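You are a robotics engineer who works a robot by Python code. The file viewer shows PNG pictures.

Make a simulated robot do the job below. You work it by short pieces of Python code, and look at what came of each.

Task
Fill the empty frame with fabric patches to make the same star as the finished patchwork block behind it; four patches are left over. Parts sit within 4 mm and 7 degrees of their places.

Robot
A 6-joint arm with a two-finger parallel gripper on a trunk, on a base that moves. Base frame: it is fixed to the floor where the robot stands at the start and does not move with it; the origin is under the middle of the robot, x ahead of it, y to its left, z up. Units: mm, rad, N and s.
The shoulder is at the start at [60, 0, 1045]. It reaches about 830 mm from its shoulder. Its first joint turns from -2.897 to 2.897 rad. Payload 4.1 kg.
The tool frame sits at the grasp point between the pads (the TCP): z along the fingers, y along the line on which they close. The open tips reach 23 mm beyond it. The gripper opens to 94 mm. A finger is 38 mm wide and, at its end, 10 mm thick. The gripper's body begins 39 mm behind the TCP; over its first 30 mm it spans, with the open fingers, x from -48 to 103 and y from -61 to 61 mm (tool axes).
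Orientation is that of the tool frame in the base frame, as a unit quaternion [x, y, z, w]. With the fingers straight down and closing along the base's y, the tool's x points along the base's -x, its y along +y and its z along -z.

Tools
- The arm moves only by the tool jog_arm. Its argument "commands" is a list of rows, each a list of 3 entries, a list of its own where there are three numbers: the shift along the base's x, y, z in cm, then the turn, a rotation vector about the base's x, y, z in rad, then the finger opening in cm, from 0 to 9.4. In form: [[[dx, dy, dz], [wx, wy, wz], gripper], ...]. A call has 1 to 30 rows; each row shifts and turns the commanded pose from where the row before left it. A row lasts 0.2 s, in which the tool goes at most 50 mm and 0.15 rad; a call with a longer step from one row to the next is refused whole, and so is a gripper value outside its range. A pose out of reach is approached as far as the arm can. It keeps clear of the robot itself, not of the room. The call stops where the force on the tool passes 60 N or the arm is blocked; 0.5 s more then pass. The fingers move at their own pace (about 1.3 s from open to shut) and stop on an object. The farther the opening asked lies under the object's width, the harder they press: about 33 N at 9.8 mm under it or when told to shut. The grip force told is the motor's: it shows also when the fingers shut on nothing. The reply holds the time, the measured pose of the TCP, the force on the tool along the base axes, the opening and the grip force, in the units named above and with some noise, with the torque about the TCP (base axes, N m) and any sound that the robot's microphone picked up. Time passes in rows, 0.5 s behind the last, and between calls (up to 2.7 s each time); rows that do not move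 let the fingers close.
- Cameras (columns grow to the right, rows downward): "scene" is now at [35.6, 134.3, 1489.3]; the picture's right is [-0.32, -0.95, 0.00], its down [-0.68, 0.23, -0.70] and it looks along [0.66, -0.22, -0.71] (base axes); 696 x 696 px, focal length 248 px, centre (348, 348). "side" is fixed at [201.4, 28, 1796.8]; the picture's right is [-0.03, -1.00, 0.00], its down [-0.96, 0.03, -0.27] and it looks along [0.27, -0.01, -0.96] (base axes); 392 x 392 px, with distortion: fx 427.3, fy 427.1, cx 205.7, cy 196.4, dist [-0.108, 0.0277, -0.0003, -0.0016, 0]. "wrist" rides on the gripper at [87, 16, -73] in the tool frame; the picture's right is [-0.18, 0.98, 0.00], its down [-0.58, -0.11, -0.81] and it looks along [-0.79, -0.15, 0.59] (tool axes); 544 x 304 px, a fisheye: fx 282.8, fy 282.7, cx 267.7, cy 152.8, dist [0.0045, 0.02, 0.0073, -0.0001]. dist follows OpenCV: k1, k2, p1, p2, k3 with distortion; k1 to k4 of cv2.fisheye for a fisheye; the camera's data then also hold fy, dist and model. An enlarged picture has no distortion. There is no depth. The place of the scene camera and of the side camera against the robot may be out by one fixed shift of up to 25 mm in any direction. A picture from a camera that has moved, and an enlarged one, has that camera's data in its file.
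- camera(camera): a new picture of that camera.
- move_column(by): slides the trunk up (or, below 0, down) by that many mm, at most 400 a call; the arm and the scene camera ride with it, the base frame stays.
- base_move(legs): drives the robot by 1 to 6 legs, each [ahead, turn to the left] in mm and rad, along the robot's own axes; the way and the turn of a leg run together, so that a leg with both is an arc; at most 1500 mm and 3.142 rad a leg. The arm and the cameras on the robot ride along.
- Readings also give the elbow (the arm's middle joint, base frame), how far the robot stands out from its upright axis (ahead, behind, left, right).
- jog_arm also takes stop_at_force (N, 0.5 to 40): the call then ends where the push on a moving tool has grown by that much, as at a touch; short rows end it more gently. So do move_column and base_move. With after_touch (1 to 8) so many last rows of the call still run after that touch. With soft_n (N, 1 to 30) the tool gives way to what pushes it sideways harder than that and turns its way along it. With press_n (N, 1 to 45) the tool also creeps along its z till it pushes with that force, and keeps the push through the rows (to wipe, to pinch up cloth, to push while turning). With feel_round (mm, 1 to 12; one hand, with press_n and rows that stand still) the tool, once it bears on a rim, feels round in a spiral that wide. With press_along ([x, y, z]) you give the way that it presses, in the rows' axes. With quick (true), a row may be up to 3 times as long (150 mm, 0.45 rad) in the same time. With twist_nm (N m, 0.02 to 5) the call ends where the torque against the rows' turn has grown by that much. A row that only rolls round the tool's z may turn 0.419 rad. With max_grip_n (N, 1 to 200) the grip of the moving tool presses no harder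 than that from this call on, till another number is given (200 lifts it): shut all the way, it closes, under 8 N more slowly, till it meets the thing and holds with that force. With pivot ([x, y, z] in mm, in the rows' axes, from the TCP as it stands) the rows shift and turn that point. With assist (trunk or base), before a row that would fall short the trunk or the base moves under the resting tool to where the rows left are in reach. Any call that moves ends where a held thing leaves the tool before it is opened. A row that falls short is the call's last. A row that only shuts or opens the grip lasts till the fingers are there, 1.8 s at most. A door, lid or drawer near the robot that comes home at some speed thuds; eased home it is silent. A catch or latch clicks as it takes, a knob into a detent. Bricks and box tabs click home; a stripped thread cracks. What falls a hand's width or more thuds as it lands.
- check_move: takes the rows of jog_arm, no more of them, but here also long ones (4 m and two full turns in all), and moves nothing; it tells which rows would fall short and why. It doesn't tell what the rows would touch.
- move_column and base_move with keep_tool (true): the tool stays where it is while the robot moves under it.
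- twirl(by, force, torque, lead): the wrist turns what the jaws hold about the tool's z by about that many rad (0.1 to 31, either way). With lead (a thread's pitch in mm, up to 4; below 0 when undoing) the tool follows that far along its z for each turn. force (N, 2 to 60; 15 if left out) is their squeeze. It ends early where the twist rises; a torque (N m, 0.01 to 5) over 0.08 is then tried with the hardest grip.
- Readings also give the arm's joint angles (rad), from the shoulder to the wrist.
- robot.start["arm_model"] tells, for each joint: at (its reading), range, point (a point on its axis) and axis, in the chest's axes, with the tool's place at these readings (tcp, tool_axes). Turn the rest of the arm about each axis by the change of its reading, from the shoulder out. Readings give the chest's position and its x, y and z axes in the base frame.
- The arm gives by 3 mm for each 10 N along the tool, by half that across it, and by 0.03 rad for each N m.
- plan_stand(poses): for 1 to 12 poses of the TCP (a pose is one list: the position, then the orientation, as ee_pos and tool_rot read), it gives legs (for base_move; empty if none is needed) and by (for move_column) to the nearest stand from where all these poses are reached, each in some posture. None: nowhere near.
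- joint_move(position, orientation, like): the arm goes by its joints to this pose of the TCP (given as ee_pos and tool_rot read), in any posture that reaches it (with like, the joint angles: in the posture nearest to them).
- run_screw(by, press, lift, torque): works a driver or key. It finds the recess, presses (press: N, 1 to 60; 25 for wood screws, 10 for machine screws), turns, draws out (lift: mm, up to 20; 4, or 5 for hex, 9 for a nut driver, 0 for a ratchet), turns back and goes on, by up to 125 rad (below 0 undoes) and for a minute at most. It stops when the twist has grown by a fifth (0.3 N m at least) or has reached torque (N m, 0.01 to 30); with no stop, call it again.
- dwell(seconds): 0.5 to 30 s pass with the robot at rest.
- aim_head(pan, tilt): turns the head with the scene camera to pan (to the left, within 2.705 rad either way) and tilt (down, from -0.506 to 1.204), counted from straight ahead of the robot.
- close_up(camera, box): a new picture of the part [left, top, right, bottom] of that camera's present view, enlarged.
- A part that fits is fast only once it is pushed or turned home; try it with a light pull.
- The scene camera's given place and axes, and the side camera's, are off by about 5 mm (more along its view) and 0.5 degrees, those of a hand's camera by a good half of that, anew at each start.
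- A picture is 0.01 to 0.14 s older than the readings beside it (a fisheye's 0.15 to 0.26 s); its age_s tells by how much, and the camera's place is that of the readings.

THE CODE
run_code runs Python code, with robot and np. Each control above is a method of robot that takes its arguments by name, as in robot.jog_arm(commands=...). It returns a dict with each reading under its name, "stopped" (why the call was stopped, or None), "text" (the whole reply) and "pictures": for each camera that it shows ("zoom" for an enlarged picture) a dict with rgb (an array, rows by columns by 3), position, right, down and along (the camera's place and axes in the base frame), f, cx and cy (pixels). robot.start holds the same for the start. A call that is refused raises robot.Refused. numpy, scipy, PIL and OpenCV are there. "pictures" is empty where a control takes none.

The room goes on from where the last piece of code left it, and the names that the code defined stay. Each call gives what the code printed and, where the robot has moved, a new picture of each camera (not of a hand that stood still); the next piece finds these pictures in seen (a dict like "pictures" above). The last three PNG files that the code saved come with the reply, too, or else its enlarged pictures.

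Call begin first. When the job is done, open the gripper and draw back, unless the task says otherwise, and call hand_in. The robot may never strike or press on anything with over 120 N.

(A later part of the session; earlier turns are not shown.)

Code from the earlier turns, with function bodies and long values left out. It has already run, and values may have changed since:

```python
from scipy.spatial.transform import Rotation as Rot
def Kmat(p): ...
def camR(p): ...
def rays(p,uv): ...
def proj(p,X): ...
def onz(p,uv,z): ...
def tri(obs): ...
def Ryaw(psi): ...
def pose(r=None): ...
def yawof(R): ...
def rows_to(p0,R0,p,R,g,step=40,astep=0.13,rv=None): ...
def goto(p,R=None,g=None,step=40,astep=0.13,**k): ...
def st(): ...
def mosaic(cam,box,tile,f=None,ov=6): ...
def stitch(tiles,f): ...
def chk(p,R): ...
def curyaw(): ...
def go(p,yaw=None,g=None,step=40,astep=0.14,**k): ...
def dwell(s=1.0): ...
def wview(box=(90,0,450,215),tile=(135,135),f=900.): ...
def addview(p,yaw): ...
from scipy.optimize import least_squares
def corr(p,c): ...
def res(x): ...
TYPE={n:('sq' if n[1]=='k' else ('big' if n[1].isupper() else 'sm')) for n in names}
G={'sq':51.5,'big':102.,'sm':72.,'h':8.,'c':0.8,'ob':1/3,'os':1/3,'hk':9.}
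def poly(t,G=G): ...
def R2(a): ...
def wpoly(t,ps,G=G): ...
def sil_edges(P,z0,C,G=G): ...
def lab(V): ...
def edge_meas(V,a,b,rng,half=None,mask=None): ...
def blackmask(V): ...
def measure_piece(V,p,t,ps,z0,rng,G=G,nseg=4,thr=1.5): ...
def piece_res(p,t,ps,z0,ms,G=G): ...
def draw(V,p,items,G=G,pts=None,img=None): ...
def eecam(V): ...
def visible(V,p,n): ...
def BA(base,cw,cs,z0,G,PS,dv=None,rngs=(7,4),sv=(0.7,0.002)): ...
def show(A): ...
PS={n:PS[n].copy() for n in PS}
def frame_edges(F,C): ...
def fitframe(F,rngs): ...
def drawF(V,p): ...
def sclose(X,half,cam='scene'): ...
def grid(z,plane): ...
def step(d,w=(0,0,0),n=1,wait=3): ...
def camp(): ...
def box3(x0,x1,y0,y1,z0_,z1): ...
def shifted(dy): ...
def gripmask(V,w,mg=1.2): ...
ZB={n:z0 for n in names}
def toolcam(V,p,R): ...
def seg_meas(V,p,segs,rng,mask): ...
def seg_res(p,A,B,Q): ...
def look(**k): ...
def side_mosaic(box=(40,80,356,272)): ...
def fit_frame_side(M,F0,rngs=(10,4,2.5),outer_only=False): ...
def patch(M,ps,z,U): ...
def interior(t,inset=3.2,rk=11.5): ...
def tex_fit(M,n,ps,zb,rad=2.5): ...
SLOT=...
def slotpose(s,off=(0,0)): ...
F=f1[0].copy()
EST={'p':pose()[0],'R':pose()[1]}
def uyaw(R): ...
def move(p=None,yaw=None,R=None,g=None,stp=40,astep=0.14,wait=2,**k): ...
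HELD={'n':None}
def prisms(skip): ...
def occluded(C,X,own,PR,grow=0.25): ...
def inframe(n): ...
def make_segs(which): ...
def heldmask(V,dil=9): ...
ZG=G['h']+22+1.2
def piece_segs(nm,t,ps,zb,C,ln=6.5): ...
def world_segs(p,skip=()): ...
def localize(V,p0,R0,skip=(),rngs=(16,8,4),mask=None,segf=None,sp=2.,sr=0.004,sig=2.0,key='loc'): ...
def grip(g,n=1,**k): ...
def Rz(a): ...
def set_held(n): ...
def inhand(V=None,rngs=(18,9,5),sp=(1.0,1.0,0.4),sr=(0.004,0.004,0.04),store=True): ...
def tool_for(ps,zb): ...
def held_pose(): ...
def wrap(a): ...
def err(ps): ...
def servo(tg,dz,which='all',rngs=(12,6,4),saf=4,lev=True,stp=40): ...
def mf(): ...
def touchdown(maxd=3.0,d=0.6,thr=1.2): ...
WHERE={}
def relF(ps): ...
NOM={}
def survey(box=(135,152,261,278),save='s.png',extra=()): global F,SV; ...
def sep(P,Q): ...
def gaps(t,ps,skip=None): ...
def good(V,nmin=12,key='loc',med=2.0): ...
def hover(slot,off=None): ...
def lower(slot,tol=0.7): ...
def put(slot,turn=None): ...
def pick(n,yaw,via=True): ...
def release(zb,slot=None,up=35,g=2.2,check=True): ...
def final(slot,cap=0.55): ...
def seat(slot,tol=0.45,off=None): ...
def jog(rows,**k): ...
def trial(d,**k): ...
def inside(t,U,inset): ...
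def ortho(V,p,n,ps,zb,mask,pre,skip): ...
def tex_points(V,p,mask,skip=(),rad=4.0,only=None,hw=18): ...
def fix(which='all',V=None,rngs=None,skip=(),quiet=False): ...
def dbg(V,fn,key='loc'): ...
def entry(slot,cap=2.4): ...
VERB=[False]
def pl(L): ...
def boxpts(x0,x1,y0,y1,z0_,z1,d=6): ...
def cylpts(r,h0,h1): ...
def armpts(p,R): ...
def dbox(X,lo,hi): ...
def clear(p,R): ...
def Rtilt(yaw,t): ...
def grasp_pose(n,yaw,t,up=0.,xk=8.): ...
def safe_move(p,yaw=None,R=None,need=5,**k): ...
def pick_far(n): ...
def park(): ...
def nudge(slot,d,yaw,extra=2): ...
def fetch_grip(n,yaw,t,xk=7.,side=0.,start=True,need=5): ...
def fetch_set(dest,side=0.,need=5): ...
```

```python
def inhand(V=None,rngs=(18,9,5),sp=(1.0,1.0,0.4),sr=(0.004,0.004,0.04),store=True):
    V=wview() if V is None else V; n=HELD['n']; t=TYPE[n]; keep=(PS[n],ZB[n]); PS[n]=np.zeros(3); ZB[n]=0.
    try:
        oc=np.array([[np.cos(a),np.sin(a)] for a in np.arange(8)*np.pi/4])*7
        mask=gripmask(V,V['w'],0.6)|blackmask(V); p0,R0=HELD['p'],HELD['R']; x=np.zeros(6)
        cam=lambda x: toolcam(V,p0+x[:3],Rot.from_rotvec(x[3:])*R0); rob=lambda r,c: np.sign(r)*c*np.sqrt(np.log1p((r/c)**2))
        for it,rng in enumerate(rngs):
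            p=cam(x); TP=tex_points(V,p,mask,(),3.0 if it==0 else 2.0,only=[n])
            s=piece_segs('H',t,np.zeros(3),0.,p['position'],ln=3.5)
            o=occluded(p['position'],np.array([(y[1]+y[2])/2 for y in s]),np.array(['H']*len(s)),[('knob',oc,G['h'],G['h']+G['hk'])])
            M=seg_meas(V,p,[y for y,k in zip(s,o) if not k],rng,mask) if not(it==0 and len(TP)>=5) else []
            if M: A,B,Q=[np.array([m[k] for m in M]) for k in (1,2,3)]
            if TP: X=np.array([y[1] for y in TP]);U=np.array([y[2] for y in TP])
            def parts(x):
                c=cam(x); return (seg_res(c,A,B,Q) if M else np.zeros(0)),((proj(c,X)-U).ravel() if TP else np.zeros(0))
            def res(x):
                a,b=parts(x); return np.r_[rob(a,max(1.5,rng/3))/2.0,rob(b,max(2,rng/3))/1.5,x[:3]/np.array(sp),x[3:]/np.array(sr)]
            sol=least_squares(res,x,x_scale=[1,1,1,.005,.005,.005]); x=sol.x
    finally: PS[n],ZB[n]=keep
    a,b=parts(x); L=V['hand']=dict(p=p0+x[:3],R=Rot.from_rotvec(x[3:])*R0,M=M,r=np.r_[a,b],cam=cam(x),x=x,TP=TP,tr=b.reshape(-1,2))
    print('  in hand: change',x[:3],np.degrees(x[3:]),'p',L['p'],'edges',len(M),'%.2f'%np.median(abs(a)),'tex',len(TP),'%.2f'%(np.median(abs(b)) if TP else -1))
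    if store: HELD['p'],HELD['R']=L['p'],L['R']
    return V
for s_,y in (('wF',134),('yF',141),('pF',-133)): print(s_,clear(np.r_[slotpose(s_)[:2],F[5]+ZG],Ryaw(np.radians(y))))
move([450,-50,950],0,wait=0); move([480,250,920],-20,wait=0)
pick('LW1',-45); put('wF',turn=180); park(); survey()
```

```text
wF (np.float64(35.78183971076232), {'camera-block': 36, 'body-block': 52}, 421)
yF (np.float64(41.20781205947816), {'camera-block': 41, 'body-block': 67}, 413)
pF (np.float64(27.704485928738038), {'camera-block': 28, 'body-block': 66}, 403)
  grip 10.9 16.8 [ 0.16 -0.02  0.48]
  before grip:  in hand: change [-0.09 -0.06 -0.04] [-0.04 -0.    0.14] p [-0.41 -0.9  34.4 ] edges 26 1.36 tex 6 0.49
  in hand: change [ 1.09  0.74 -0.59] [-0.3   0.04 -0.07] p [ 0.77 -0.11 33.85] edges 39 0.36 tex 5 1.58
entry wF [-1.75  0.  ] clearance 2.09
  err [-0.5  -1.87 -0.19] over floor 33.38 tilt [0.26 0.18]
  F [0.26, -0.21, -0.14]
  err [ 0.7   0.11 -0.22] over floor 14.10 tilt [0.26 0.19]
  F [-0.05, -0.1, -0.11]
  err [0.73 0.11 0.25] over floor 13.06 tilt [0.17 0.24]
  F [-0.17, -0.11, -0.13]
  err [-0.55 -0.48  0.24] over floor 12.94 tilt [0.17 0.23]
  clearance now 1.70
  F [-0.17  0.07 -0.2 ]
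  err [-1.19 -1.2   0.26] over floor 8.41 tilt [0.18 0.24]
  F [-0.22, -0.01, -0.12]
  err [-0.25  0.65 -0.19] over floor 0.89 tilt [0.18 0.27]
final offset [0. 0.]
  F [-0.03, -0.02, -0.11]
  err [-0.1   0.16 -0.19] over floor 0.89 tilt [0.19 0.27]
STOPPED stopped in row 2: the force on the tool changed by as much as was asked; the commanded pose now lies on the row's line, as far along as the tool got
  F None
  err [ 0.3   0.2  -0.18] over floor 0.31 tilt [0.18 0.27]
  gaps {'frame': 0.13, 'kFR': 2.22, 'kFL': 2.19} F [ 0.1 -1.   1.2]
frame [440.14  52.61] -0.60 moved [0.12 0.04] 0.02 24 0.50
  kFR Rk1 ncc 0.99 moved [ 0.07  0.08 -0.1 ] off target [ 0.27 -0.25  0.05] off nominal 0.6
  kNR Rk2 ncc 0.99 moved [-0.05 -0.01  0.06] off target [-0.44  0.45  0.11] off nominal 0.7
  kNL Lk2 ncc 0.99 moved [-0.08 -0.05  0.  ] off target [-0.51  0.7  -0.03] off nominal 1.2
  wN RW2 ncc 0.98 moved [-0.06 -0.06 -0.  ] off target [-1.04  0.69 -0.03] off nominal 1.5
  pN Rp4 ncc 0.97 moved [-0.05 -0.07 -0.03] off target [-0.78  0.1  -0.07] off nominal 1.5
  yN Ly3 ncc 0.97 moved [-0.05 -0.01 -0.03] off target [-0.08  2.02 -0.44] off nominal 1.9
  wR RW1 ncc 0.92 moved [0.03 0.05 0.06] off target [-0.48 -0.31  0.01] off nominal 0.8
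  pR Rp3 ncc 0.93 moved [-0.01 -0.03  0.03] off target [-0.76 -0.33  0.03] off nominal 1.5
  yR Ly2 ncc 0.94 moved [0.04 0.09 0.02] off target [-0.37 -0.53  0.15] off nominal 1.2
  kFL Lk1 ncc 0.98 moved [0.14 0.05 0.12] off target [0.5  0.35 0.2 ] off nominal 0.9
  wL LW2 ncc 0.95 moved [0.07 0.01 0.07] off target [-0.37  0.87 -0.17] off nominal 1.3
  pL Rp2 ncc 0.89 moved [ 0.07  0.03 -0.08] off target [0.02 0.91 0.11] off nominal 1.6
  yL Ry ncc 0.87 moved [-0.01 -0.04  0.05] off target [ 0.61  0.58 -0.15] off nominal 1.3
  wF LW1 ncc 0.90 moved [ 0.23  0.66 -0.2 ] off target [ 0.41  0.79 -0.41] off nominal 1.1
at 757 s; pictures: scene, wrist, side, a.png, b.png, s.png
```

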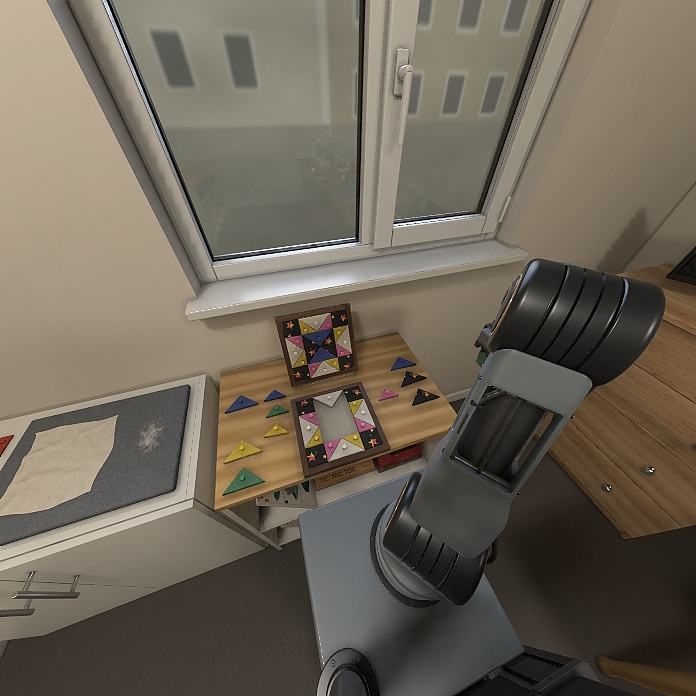

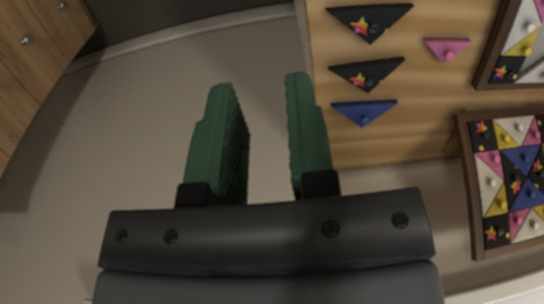

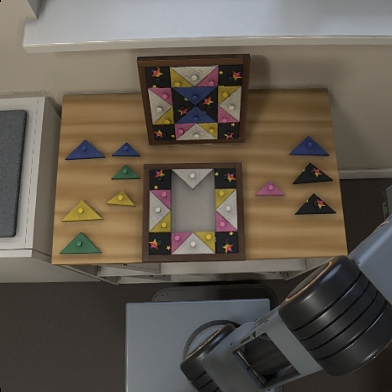

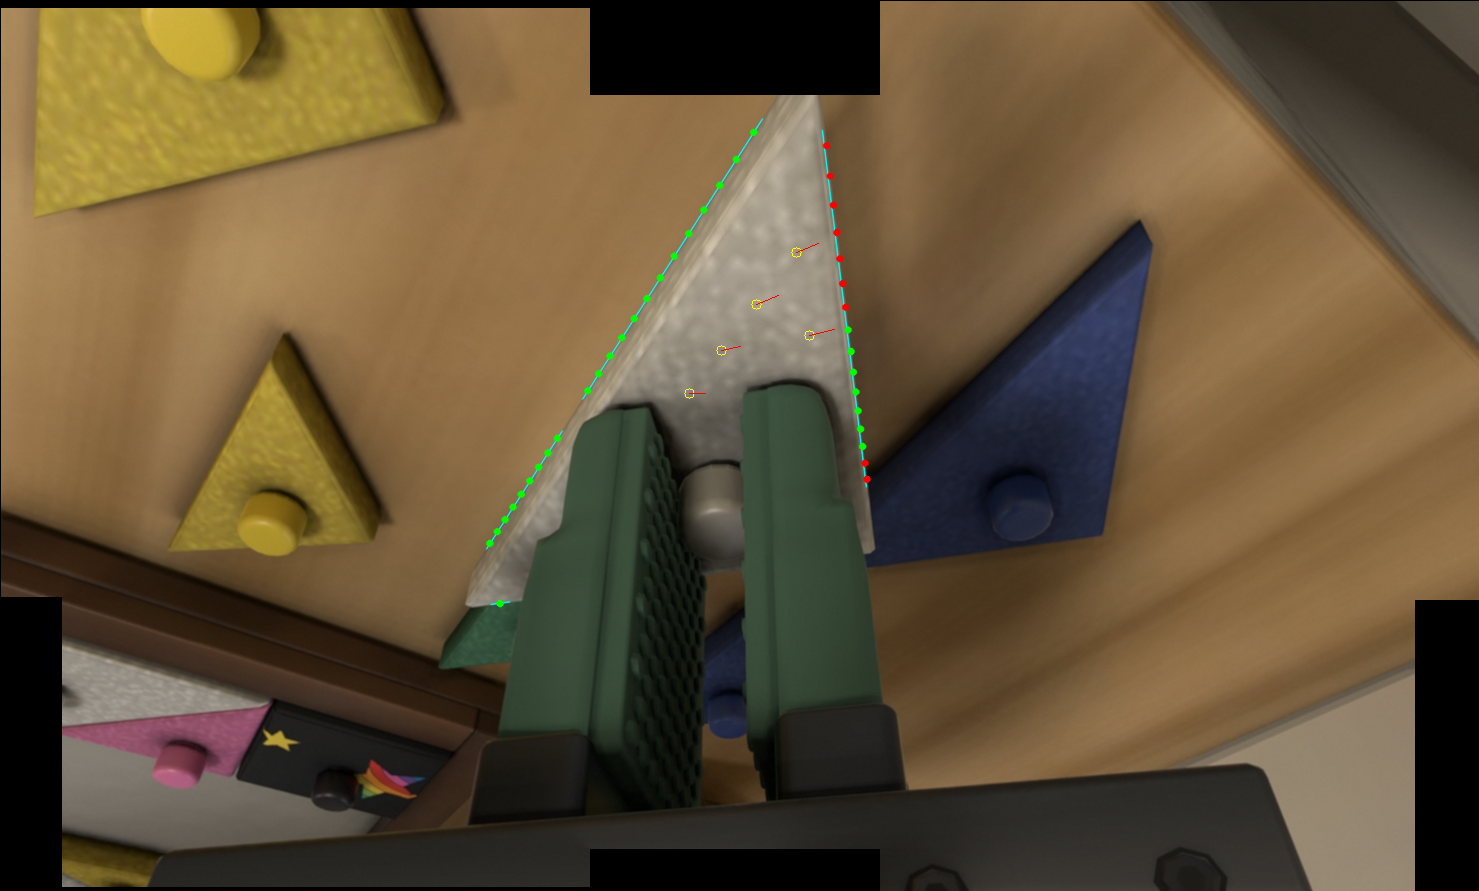

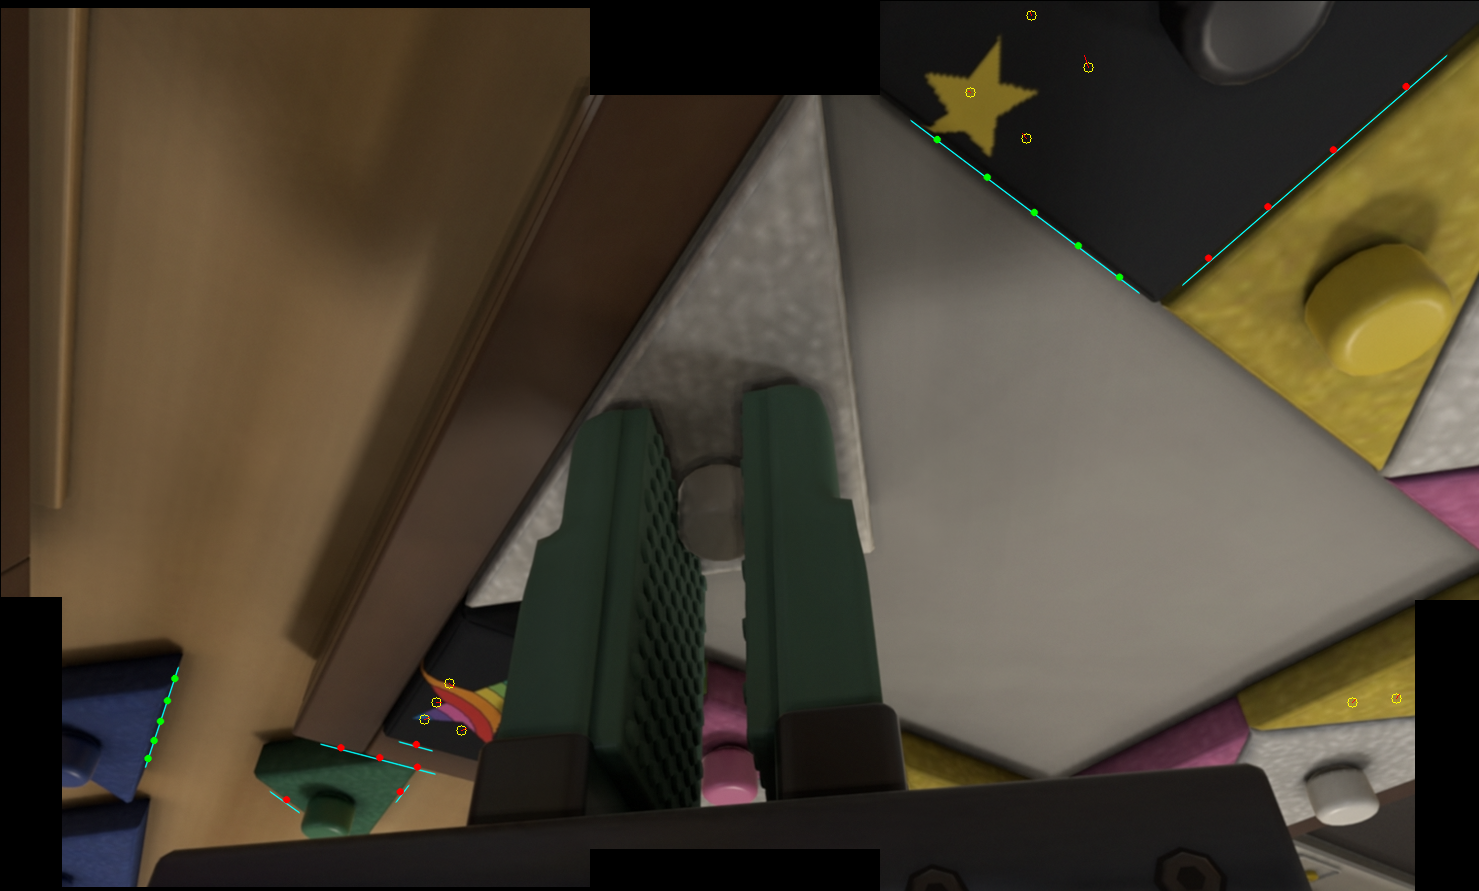

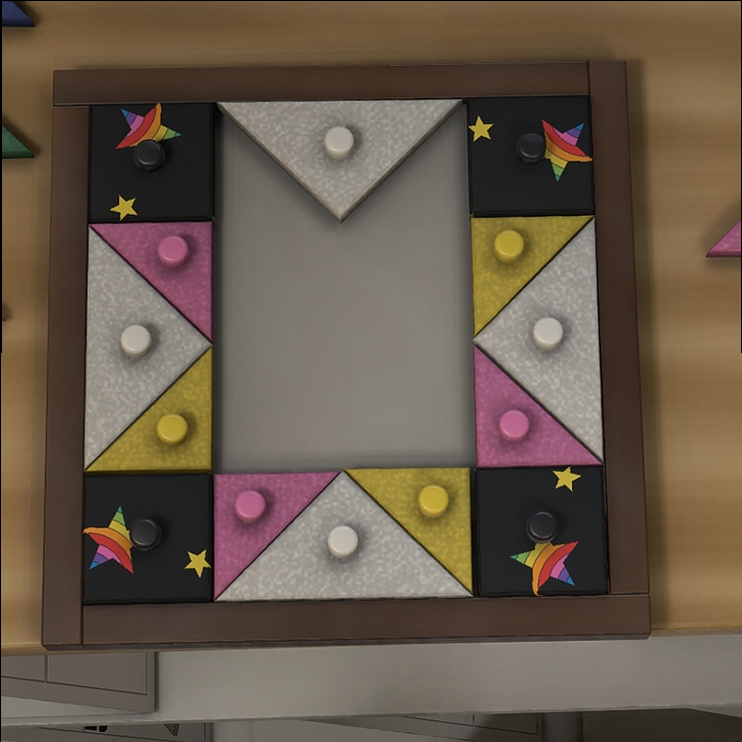

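```python
def brief():
    print('  nominal offsets',{s:round(float(np.linalg.norm(relF(PS[n])[:2]-NOM[s][:2])),1) for s,n in WHERE.items()})
move([450,-50,950],0,wait=0); move([470,200,920],0,wait=0)
pick('Ly1',0); put('yF'); park(); survey()
pick('Rp1',0); put('pF'); park(); survey()
```

```text
grip 11.0 19.0 [-0.2   0.17  0.12]
  before grip:  in hand: change [-0.26  0.03  0.04] [ 0.    0.01 -0.02] p [-0.29  0.32 34.17] edges 22 0.16 tex 0 -1.00
  in hand: change [-0.37  0.02  0.26] [-0.01  0.03 -0.2 ] p [-0.4   0.32 34.38] edges 24 0.27 tex 0 -1.00
entry yF [-4.  -1.5] clearance 2.41
  err [ 2.59 -2.92  0.13] over floor 33.19 tilt [-0.15 -0.05]
  F [-0.05, -0.37, 0.04]
  err [ 0.4  -0.09  0.09] over floor 13.65 tilt [-0.1  -0.09]
  clearance now 2.01
  F [-0.2  -0.1  -0.21]
  err [0.73 0.05 0.09] over floor 8.95 tilt [-0.17 -0.05]
  F [-0.03, 0.0, -0.16]
  err [-0.22  1.21  0.08] over floor 0.86 tilt [-0.17 -0.04]
final offset [0. 0.]
  F [-0.21, 0.29, -0.2]
  err [-0.38 -0.45  0.08] over floor 0.76 tilt [-0.16 -0.04]
  F [0.11, 0.33, -0.18]
  err [-0.41 -0.27 -0.26] over floor 0.66 tilt [ 0.14 -0.16]
  F [0.27, 0.3, -0.06]
  err [ 0.55  0.4  -0.29] over floor 0.54 tilt [ 0.15 -0.18]
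STOPPED stopped in row 2: the force on the tool changed by as much as was asked; the commanded pose now lies on the row's line, as far along as the tool got
  F None
  err [0.5  0.13 0.17] over floor 0.27 tilt [ 0.08 -0.02]
  gaps {'frame': 0.47, 'kFL': 0.92, 'pL': 2.01, 'wF': 0.28} F [-0.6  0.2  0.3]
frame [440.14  52.61] -0.60 moved [ 0. -0.] -0.01 24 0.50
  kFR Rk1 ncc 0.99 moved [0. 0. 0.] off target [ 0.28 -0.24  0.05] off nominal 0.6
  kNR Rk2 ncc 0.99 moved [0. 0. 0.] off target [-0.43  0.45  0.11] off nominal 0.7
  kNL Lk2 ncc 0.99 moved [ 0.  0. -0.] off target [-0.52  0.7  -0.02] off nominal 1.2
  wN RW2 ncc 0.98 moved [0. 0. 0.] off target [-1.04  0.68 -0.02] off nominal 1.5
  pN Rp4 ncc 0.97 moved [-0.    0.   -0.01] off target [-0.79  0.1  -0.07] off nominal 1.5
  yN Ly3 ncc 0.97 moved [0.   0.   0.02] off target [-0.07  2.02 -0.41] off nominal 1.8
  wR RW1 ncc 0.92 moved [0. 0. 0.] off target [-0.47 -0.31  0.01] off nominal 0.8
  pR Rp3 ncc 0.93 moved [-0.01 -0.    0.  ] off target [-0.76 -0.34  0.04] off nominal 1.5
  yR Ly2 ncc 0.94 moved [-0.01 -0.    0.01] off target [-0.37 -0.53  0.16] off nominal 1.2
  kFL Lk1 ncc 0.98 moved [-0.    0.   -0.01] off target [0.49 0.36 0.19] off nominal 0.9
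  wL LW2 ncc 0.95 moved [0.   0.   0.01] off target [-0.38  0.87 -0.16] off nominal 1.3
  pL Rp2 ncc 0.89 moved [ 0.   -0.   -0.02] off target [0.01 0.91 0.1 ] off nominal 1.6
  yL Ry ncc 0.87 moved [-0.01 -0.01  0.01] off target [ 0.59  0.56 -0.14] off nominal 1.3
  wF LW1 ncc 0.90 moved [ 0.15 -0.15  0.2 ] off target [ 0.56  0.65 -0.21] off nominal 1.1
  yF Ly1 ncc 0.82 moved [ 0.2  -0.04 -0.02] off target [0.69 0.1  0.15] off nominal 1.4
  grip 10.8 16.1 [-0.05  0.02  0.36]
  before grip:  in hand: change [-0.16  0.27  0.09] [ 0.    0.01 -0.15] p [-0.35  0.74 34.12] edges 21 0.11 tex 0 -1.00
  in hand: change [-0.34 -0.08  0.2 ] [-0.02  0.03  0.1 ] p [-0.52  0.38 34.23] edges 24 0.16 tex 0 -1.00
entry pF [-2.5  1.5] clearance 2.44
  err [ 1.35 -1.88  0.2 ] over floor 31.43 tilt [-0.3   0.09]
  F [0.19, 0.25, -0.23]
  err [ 0.72 -1.4  -0.27] over floor 15.21 tilt [-0.04  0.58]
  F [-0.17, -0.03, -0.11]
  err [-0.01 -0.02  0.25] over floor 13.09 tilt [0.41 0.4 ]
  clearance now 2.31
  F [-0.31  0.14  0.11]
  err [0.26 1.   0.25] over floor 8.67 tilt [0.4 0.4]
  F [-0.14, -0.09, -0.1]
  err [-1.29 -0.67  0.25] over floor 2.09 tilt [0.4 0.4]
final offset [0. 0.]
  F [0.17, -0.15, 0.06]
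  err [ 0.15 -0.38 -0.29] over floor 0.96 tilt [0.41 0.39]
  F [-0.29, -0.36, 0.74]
  err [ 0.7   0.43 -0.28] over floor 0.17 tilt [0.41 0.39]
  F [0.09, -0.07, 0.27]
  err [-0.27  0.86  0.21] over floor 0.17 tilt [0.34 0.27]
  F [-0.29, 0.27, 0.07]
  err [ 0.25 -0.29  0.15] over floor 0.13 tilt [0.35 0.27]
  gaps {'frame': 0.62, 'kFR': 0.68, 'yR': 1.87, 'wF': 1.65, 'yF': 3.1} F [-0.29  0.27  0.07]
frame [440.14  52.62] -0.60 moved [-0.  0.] 0.01 24 0.50
  kFR Rk1 ncc 0.99 moved [ 0.14 -0.01  0.03] off target [ 0.41 -0.26  0.08] off nominal 0.8
  kNR Rk2 ncc 0.99 moved [0. 0. 0.] off target [-0.44  0.45  0.11] off nominal 0.7
  kNL Lk2 ncc 0.99 moved [0. 0. 0.] off target [-0.51  0.7  -0.03] off nominal 1.2
  wN RW2 ncc 0.98 moved [0. 0. 0.] off target [-1.04  0.69 -0.03] off nominal 1.5
  pN Rp4 ncc 0.97 moved [0.   0.01 0.01] off target [-0.78  0.11 -0.07] off nominal 1.5
  yN Ly3 ncc 0.97 moved [ 0.   -0.   -0.01] off target [-0.07  2.03 -0.43] off nominal 1.9
  wR RW1 ncc 0.92 moved [-0.   -0.   -0.01] off target [-0.49 -0.32 -0.  ] off nominal 0.8
  pR Rp3 ncc 0.93 moved [0. 0. 0.] off target [-0.76 -0.34  0.03] off nominal 1.5
  yR Ly2 ncc 0.94 moved [ 0.   -0.   -0.01] off target [-0.37 -0.54  0.14] off nominal 1.2
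  kFL Lk1 ncc 0.98 moved [0. 0. 0.] off target [0.5  0.35 0.19] off nominal 0.9
  wL LW2 ncc 0.95 moved [0. 0. 0.] off target [-0.37  0.87 -0.17] off nominal 1.3
  pL Rp2 ncc 0.89 moved [ 0.01 -0.    0.03] off target [0.03 0.9  0.12] off nominal 1.6
  yL Ry ncc 0.87 moved [ 0.01  0.01 -0.  ] off target [ 0.61  0.57 -0.15] off nominal 1.3
  wF LW1 ncc 0.90 moved [0. 0. 0.] off target [ 0.56  0.64 -0.21] off nominal 1.1
  yF Ly1 ncc 0.82 moved [0.   0.01 0.02] off target [0.7  0.1  0.16] off nominal 1.4
  pF Rp1 ncc 0.74 moved [ 0.25 -0.13  0.15] off target [ 0.51 -0.42  0.29] off nominal 1.4
at 823 s; pictures: scene, wrist, side, a.png, b.png, s.png
```

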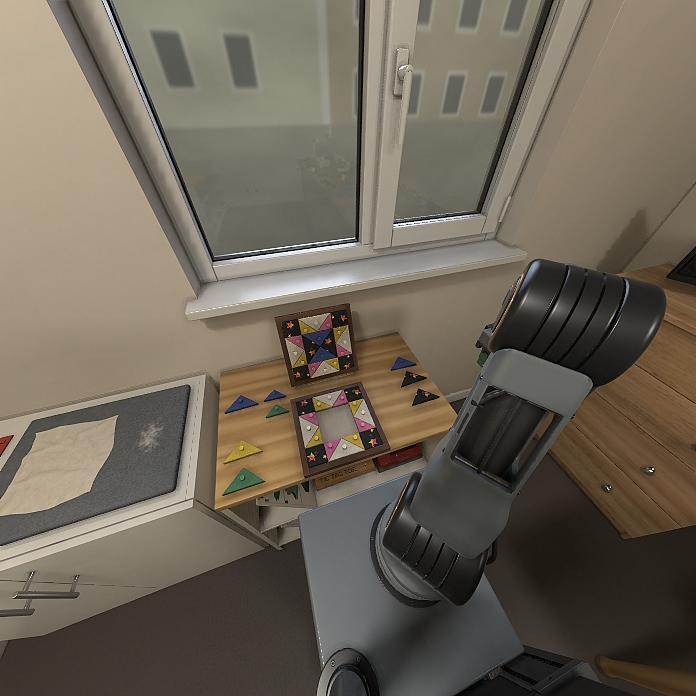

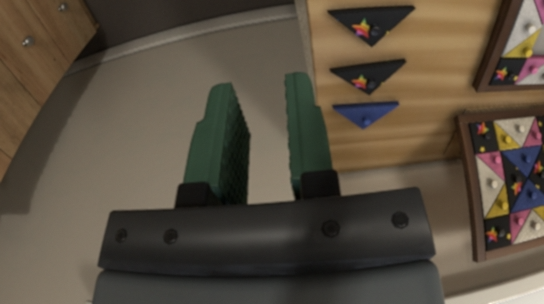

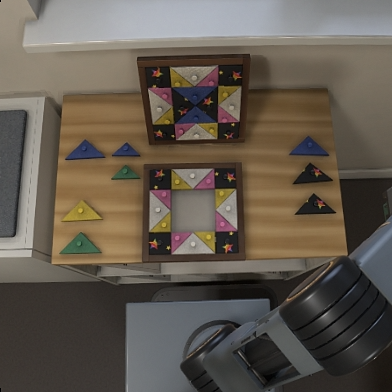

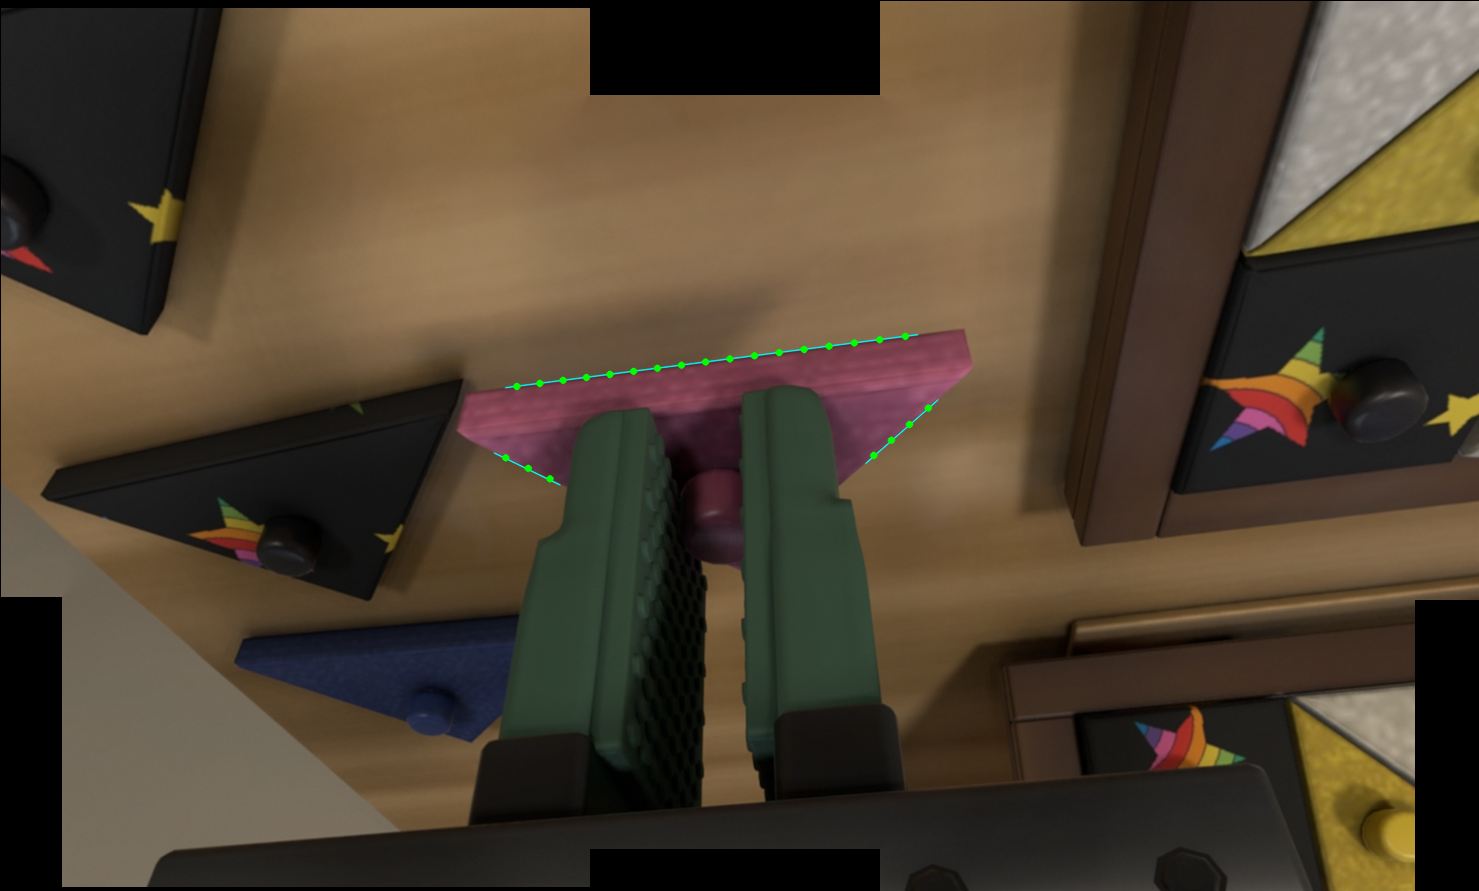

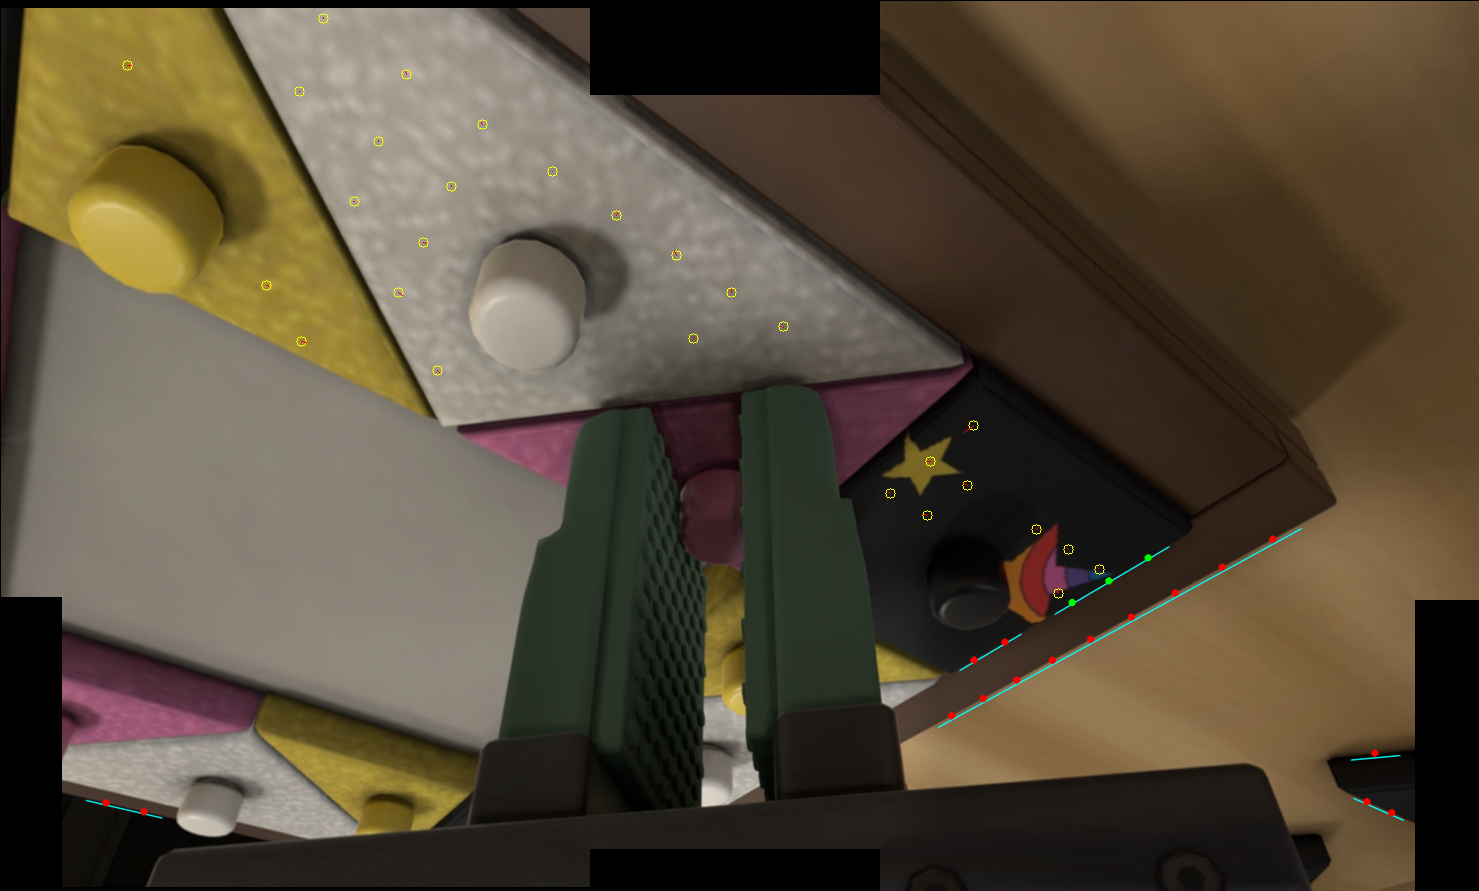

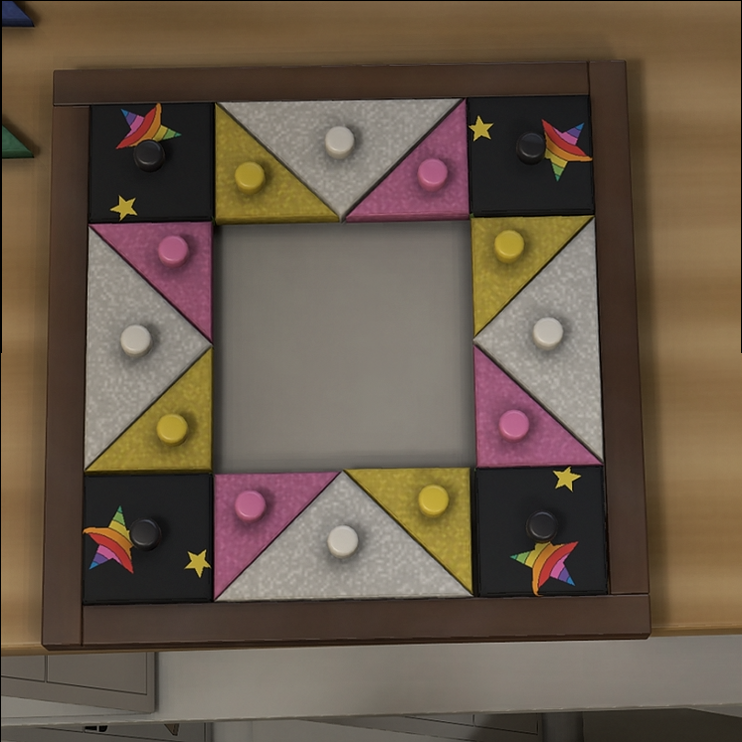

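```python
SLOT['bF']=(32.1,0,180); SLOT['KL']=(0,32.2,-90); SLOT['KR']=(0,-32.0,90); SLOT['bN']=(-31.2,0,0)
def survey2():
    import io,contextlib
    b=io.StringIO()
    with contextlib.redirect_stdout(b): survey()
    L=b.getvalue().splitlines(); print(L[0])
    for l in L[1:]:
        m=np.array(l.split('moved [')[1].split(']')[0].split(),float)
        if abs(m).max()>0.15 or l is L[-1]: print(l)
    brief()
pick('RB',-45); put('bF',turn=180); park(); survey2()
pick('RK1',0); put('KL'); park(); survey2()
```

```text
grip 10.9 18.8 [ 0.01 -0.19 -0.03]
  before grip:  in hand: change [ 0.03 -0.01 -0.09] [-0.03 -0.02  0.13] p [ 0.5  -0.01 33.73] edges 26 0.11 tex 6 0.18
  in hand: change [-0.1  -0.12 -0.07] [-0.04  0.    0.4 ] p [ 0.37 -0.13 33.74] edges 37 0.06 tex 3 0.24
entry bF [-2.25  0.25] clearance 2.45
  err [ 0.25 -1.   -0.1 ] over floor 32.36 tilt [-0.12 -0.35]
  F [0.08, 0.18, -0.31]
  err [ 0.    0.02 -0.11] over floor 13.75 tilt [0.11 0.1 ]
  clearance now 2.45
  F [ 0.24  0.22 -0.33]
  err [ 0.46 -0.85 -0.1 ] over floor 8.21 tilt [0.08 0.1 ]
  F [0.04, -0.01, 0.04]
  err [-0.1   0.47 -0.11] over floor 1.64 tilt [0.1  0.11]
final offset [-0.12  0.  ]
  F [-0.53, 0.24, -0.07]
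  err [ 0.25 -0.    0.33] over floor 1.34 tilt [0.08 0.08]
  F [-0.15, 0.13, -0.16]
  err [-0.15  0.2  -0.19] over floor 0.27 tilt [0.02 0.1 ]
  gaps {'frame': 51.39, 'kFR': 2.33, 'yR': 2.95, 'kFL': 2.05, 'pL': 3.13, 'wF': 0.78, 'yF': 0.9, 'pF': 0.75} F [-0.15  0.13 -0.16]
frame [440.13  52.61] -0.60 moved [-0.01 -0.  ] 0.00 24 0.50
  wF LW1 ncc 0.90 moved [0.55 0.   0.13] off target [ 1.12  0.64 -0.08] off nominal 1.6
  yF Ly1 ncc 0.81 moved [ 0.24 -0.05 -0.33] off target [ 0.94  0.05 -0.16] off nominal 1.7
  pF Rp1 ncc 0.73 moved [ 0.33 -0.05  0.01] off target [ 0.84 -0.47  0.3 ] off nominal 1.7
  bF RB ncc 0.84 moved [0.52 0.17 0.01] off target [ 0.25  0.37 -0.19] off nominal 1.9
  nominal offsets {'kFR': 0.8, 'kNR': 0.7, 'kNL': 1.1, 'wN': 1.5, 'pN': 1.5, 'yN': 1.9, 'wR': 0.8, 'pR': 1.5, 'yR': 1.2, 'kFL': 0.9, 'wL': 1.3, 'pL': 1.6, 'yL': 1.3, 'wF': 1.6, 'yF': 1.7, 'pF': 1.7, 'bF': 1.9}
  grip 10.9 19.9 [-0.06 -0.17  0.24]
  before grip:  in hand: change [-0.08  0.19  0.1 ] [-0.    0.01  0.13] p [-0.06  0.52 34.04] edges 39 0.07 tex 0 -1.00
  in hand: change [-0.28  0.21  0.17] [-0.01  0.01  0.12] p [-0.26  0.54 34.12] edges 41 0.10 tex 0 -1.00
entry KL [-0.75 -2.  ] clearance 2.12
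  err [2.26 1.38 0.55] over floor 34.00 tilt [-0.27 -0.13]
  F [-0.23, -0.17, 0.01]
  err [0.35 0.28 0.04] over floor 13.56 tilt [-0.02  0.39]
  clearance now 2.06
  F [-0.11 -0.33  0.01]
  err [-0.95  0.22  0.03] over floor 7.54 tilt [0.02 0.35]
  F [0.36, 0.06, -0.19]
  err [-0.09 -0.53  0.03] over floor 1.28 tilt [-0.01  0.38]
final offset [ 0.   -0.12]
  F [-0.32, 0.11, 0.11]
  err [0.05 0.21 0.03] over floor 1.12 tilt [-0.    0.38]
  F [0.05, 0.28, -0.19]
  err [-0.11 -0.24  0.03] over floor 1.15 tilt [-0.01  0.37]
  F [0.02, 0.14, -0.1]
  err [ 0.26 -0.33 -0.3 ] over floor 0.09 tilt [0.29 0.28]
  gaps {'frame': 51.37, 'kNL': 2.8, 'pN': 3.46, 'kFL': 2.13, 'wL': 1.16, 'pL': 1.35, 'yL': 0.83, 'yF': 2.94, 'bF': 2.46} F [ 0.02  0.14 -0.1 ]
frame [440.13  52.62] -0.60 moved [0. 0.] 0.00 24 0.50
  KL RK1 ncc 0.99 moved [0.18 0.44 0.37] off target [ 0.44 -0.01  0.06] off nominal 1.8
  nominal offsets {'kFR': 0.8, 'kNR': 0.7, 'kNL': 1.1, 'wN': 1.5, 'pN': 1.5, 'yN': 1.9, 'wR': 0.8, 'pR': 1.5, 'yR': 1.2, 'kFL': 0.9, 'wL': 1.4, 'pL': 1.6, 'yL': 1.4, 'wF': 1.6, 'yF': 1.7, 'pF': 1.7, 'bF': 1.9, 'KL': 1.8}
at 880 s; pictures: scene, wrist, side, a.png, b.png, s.png
```

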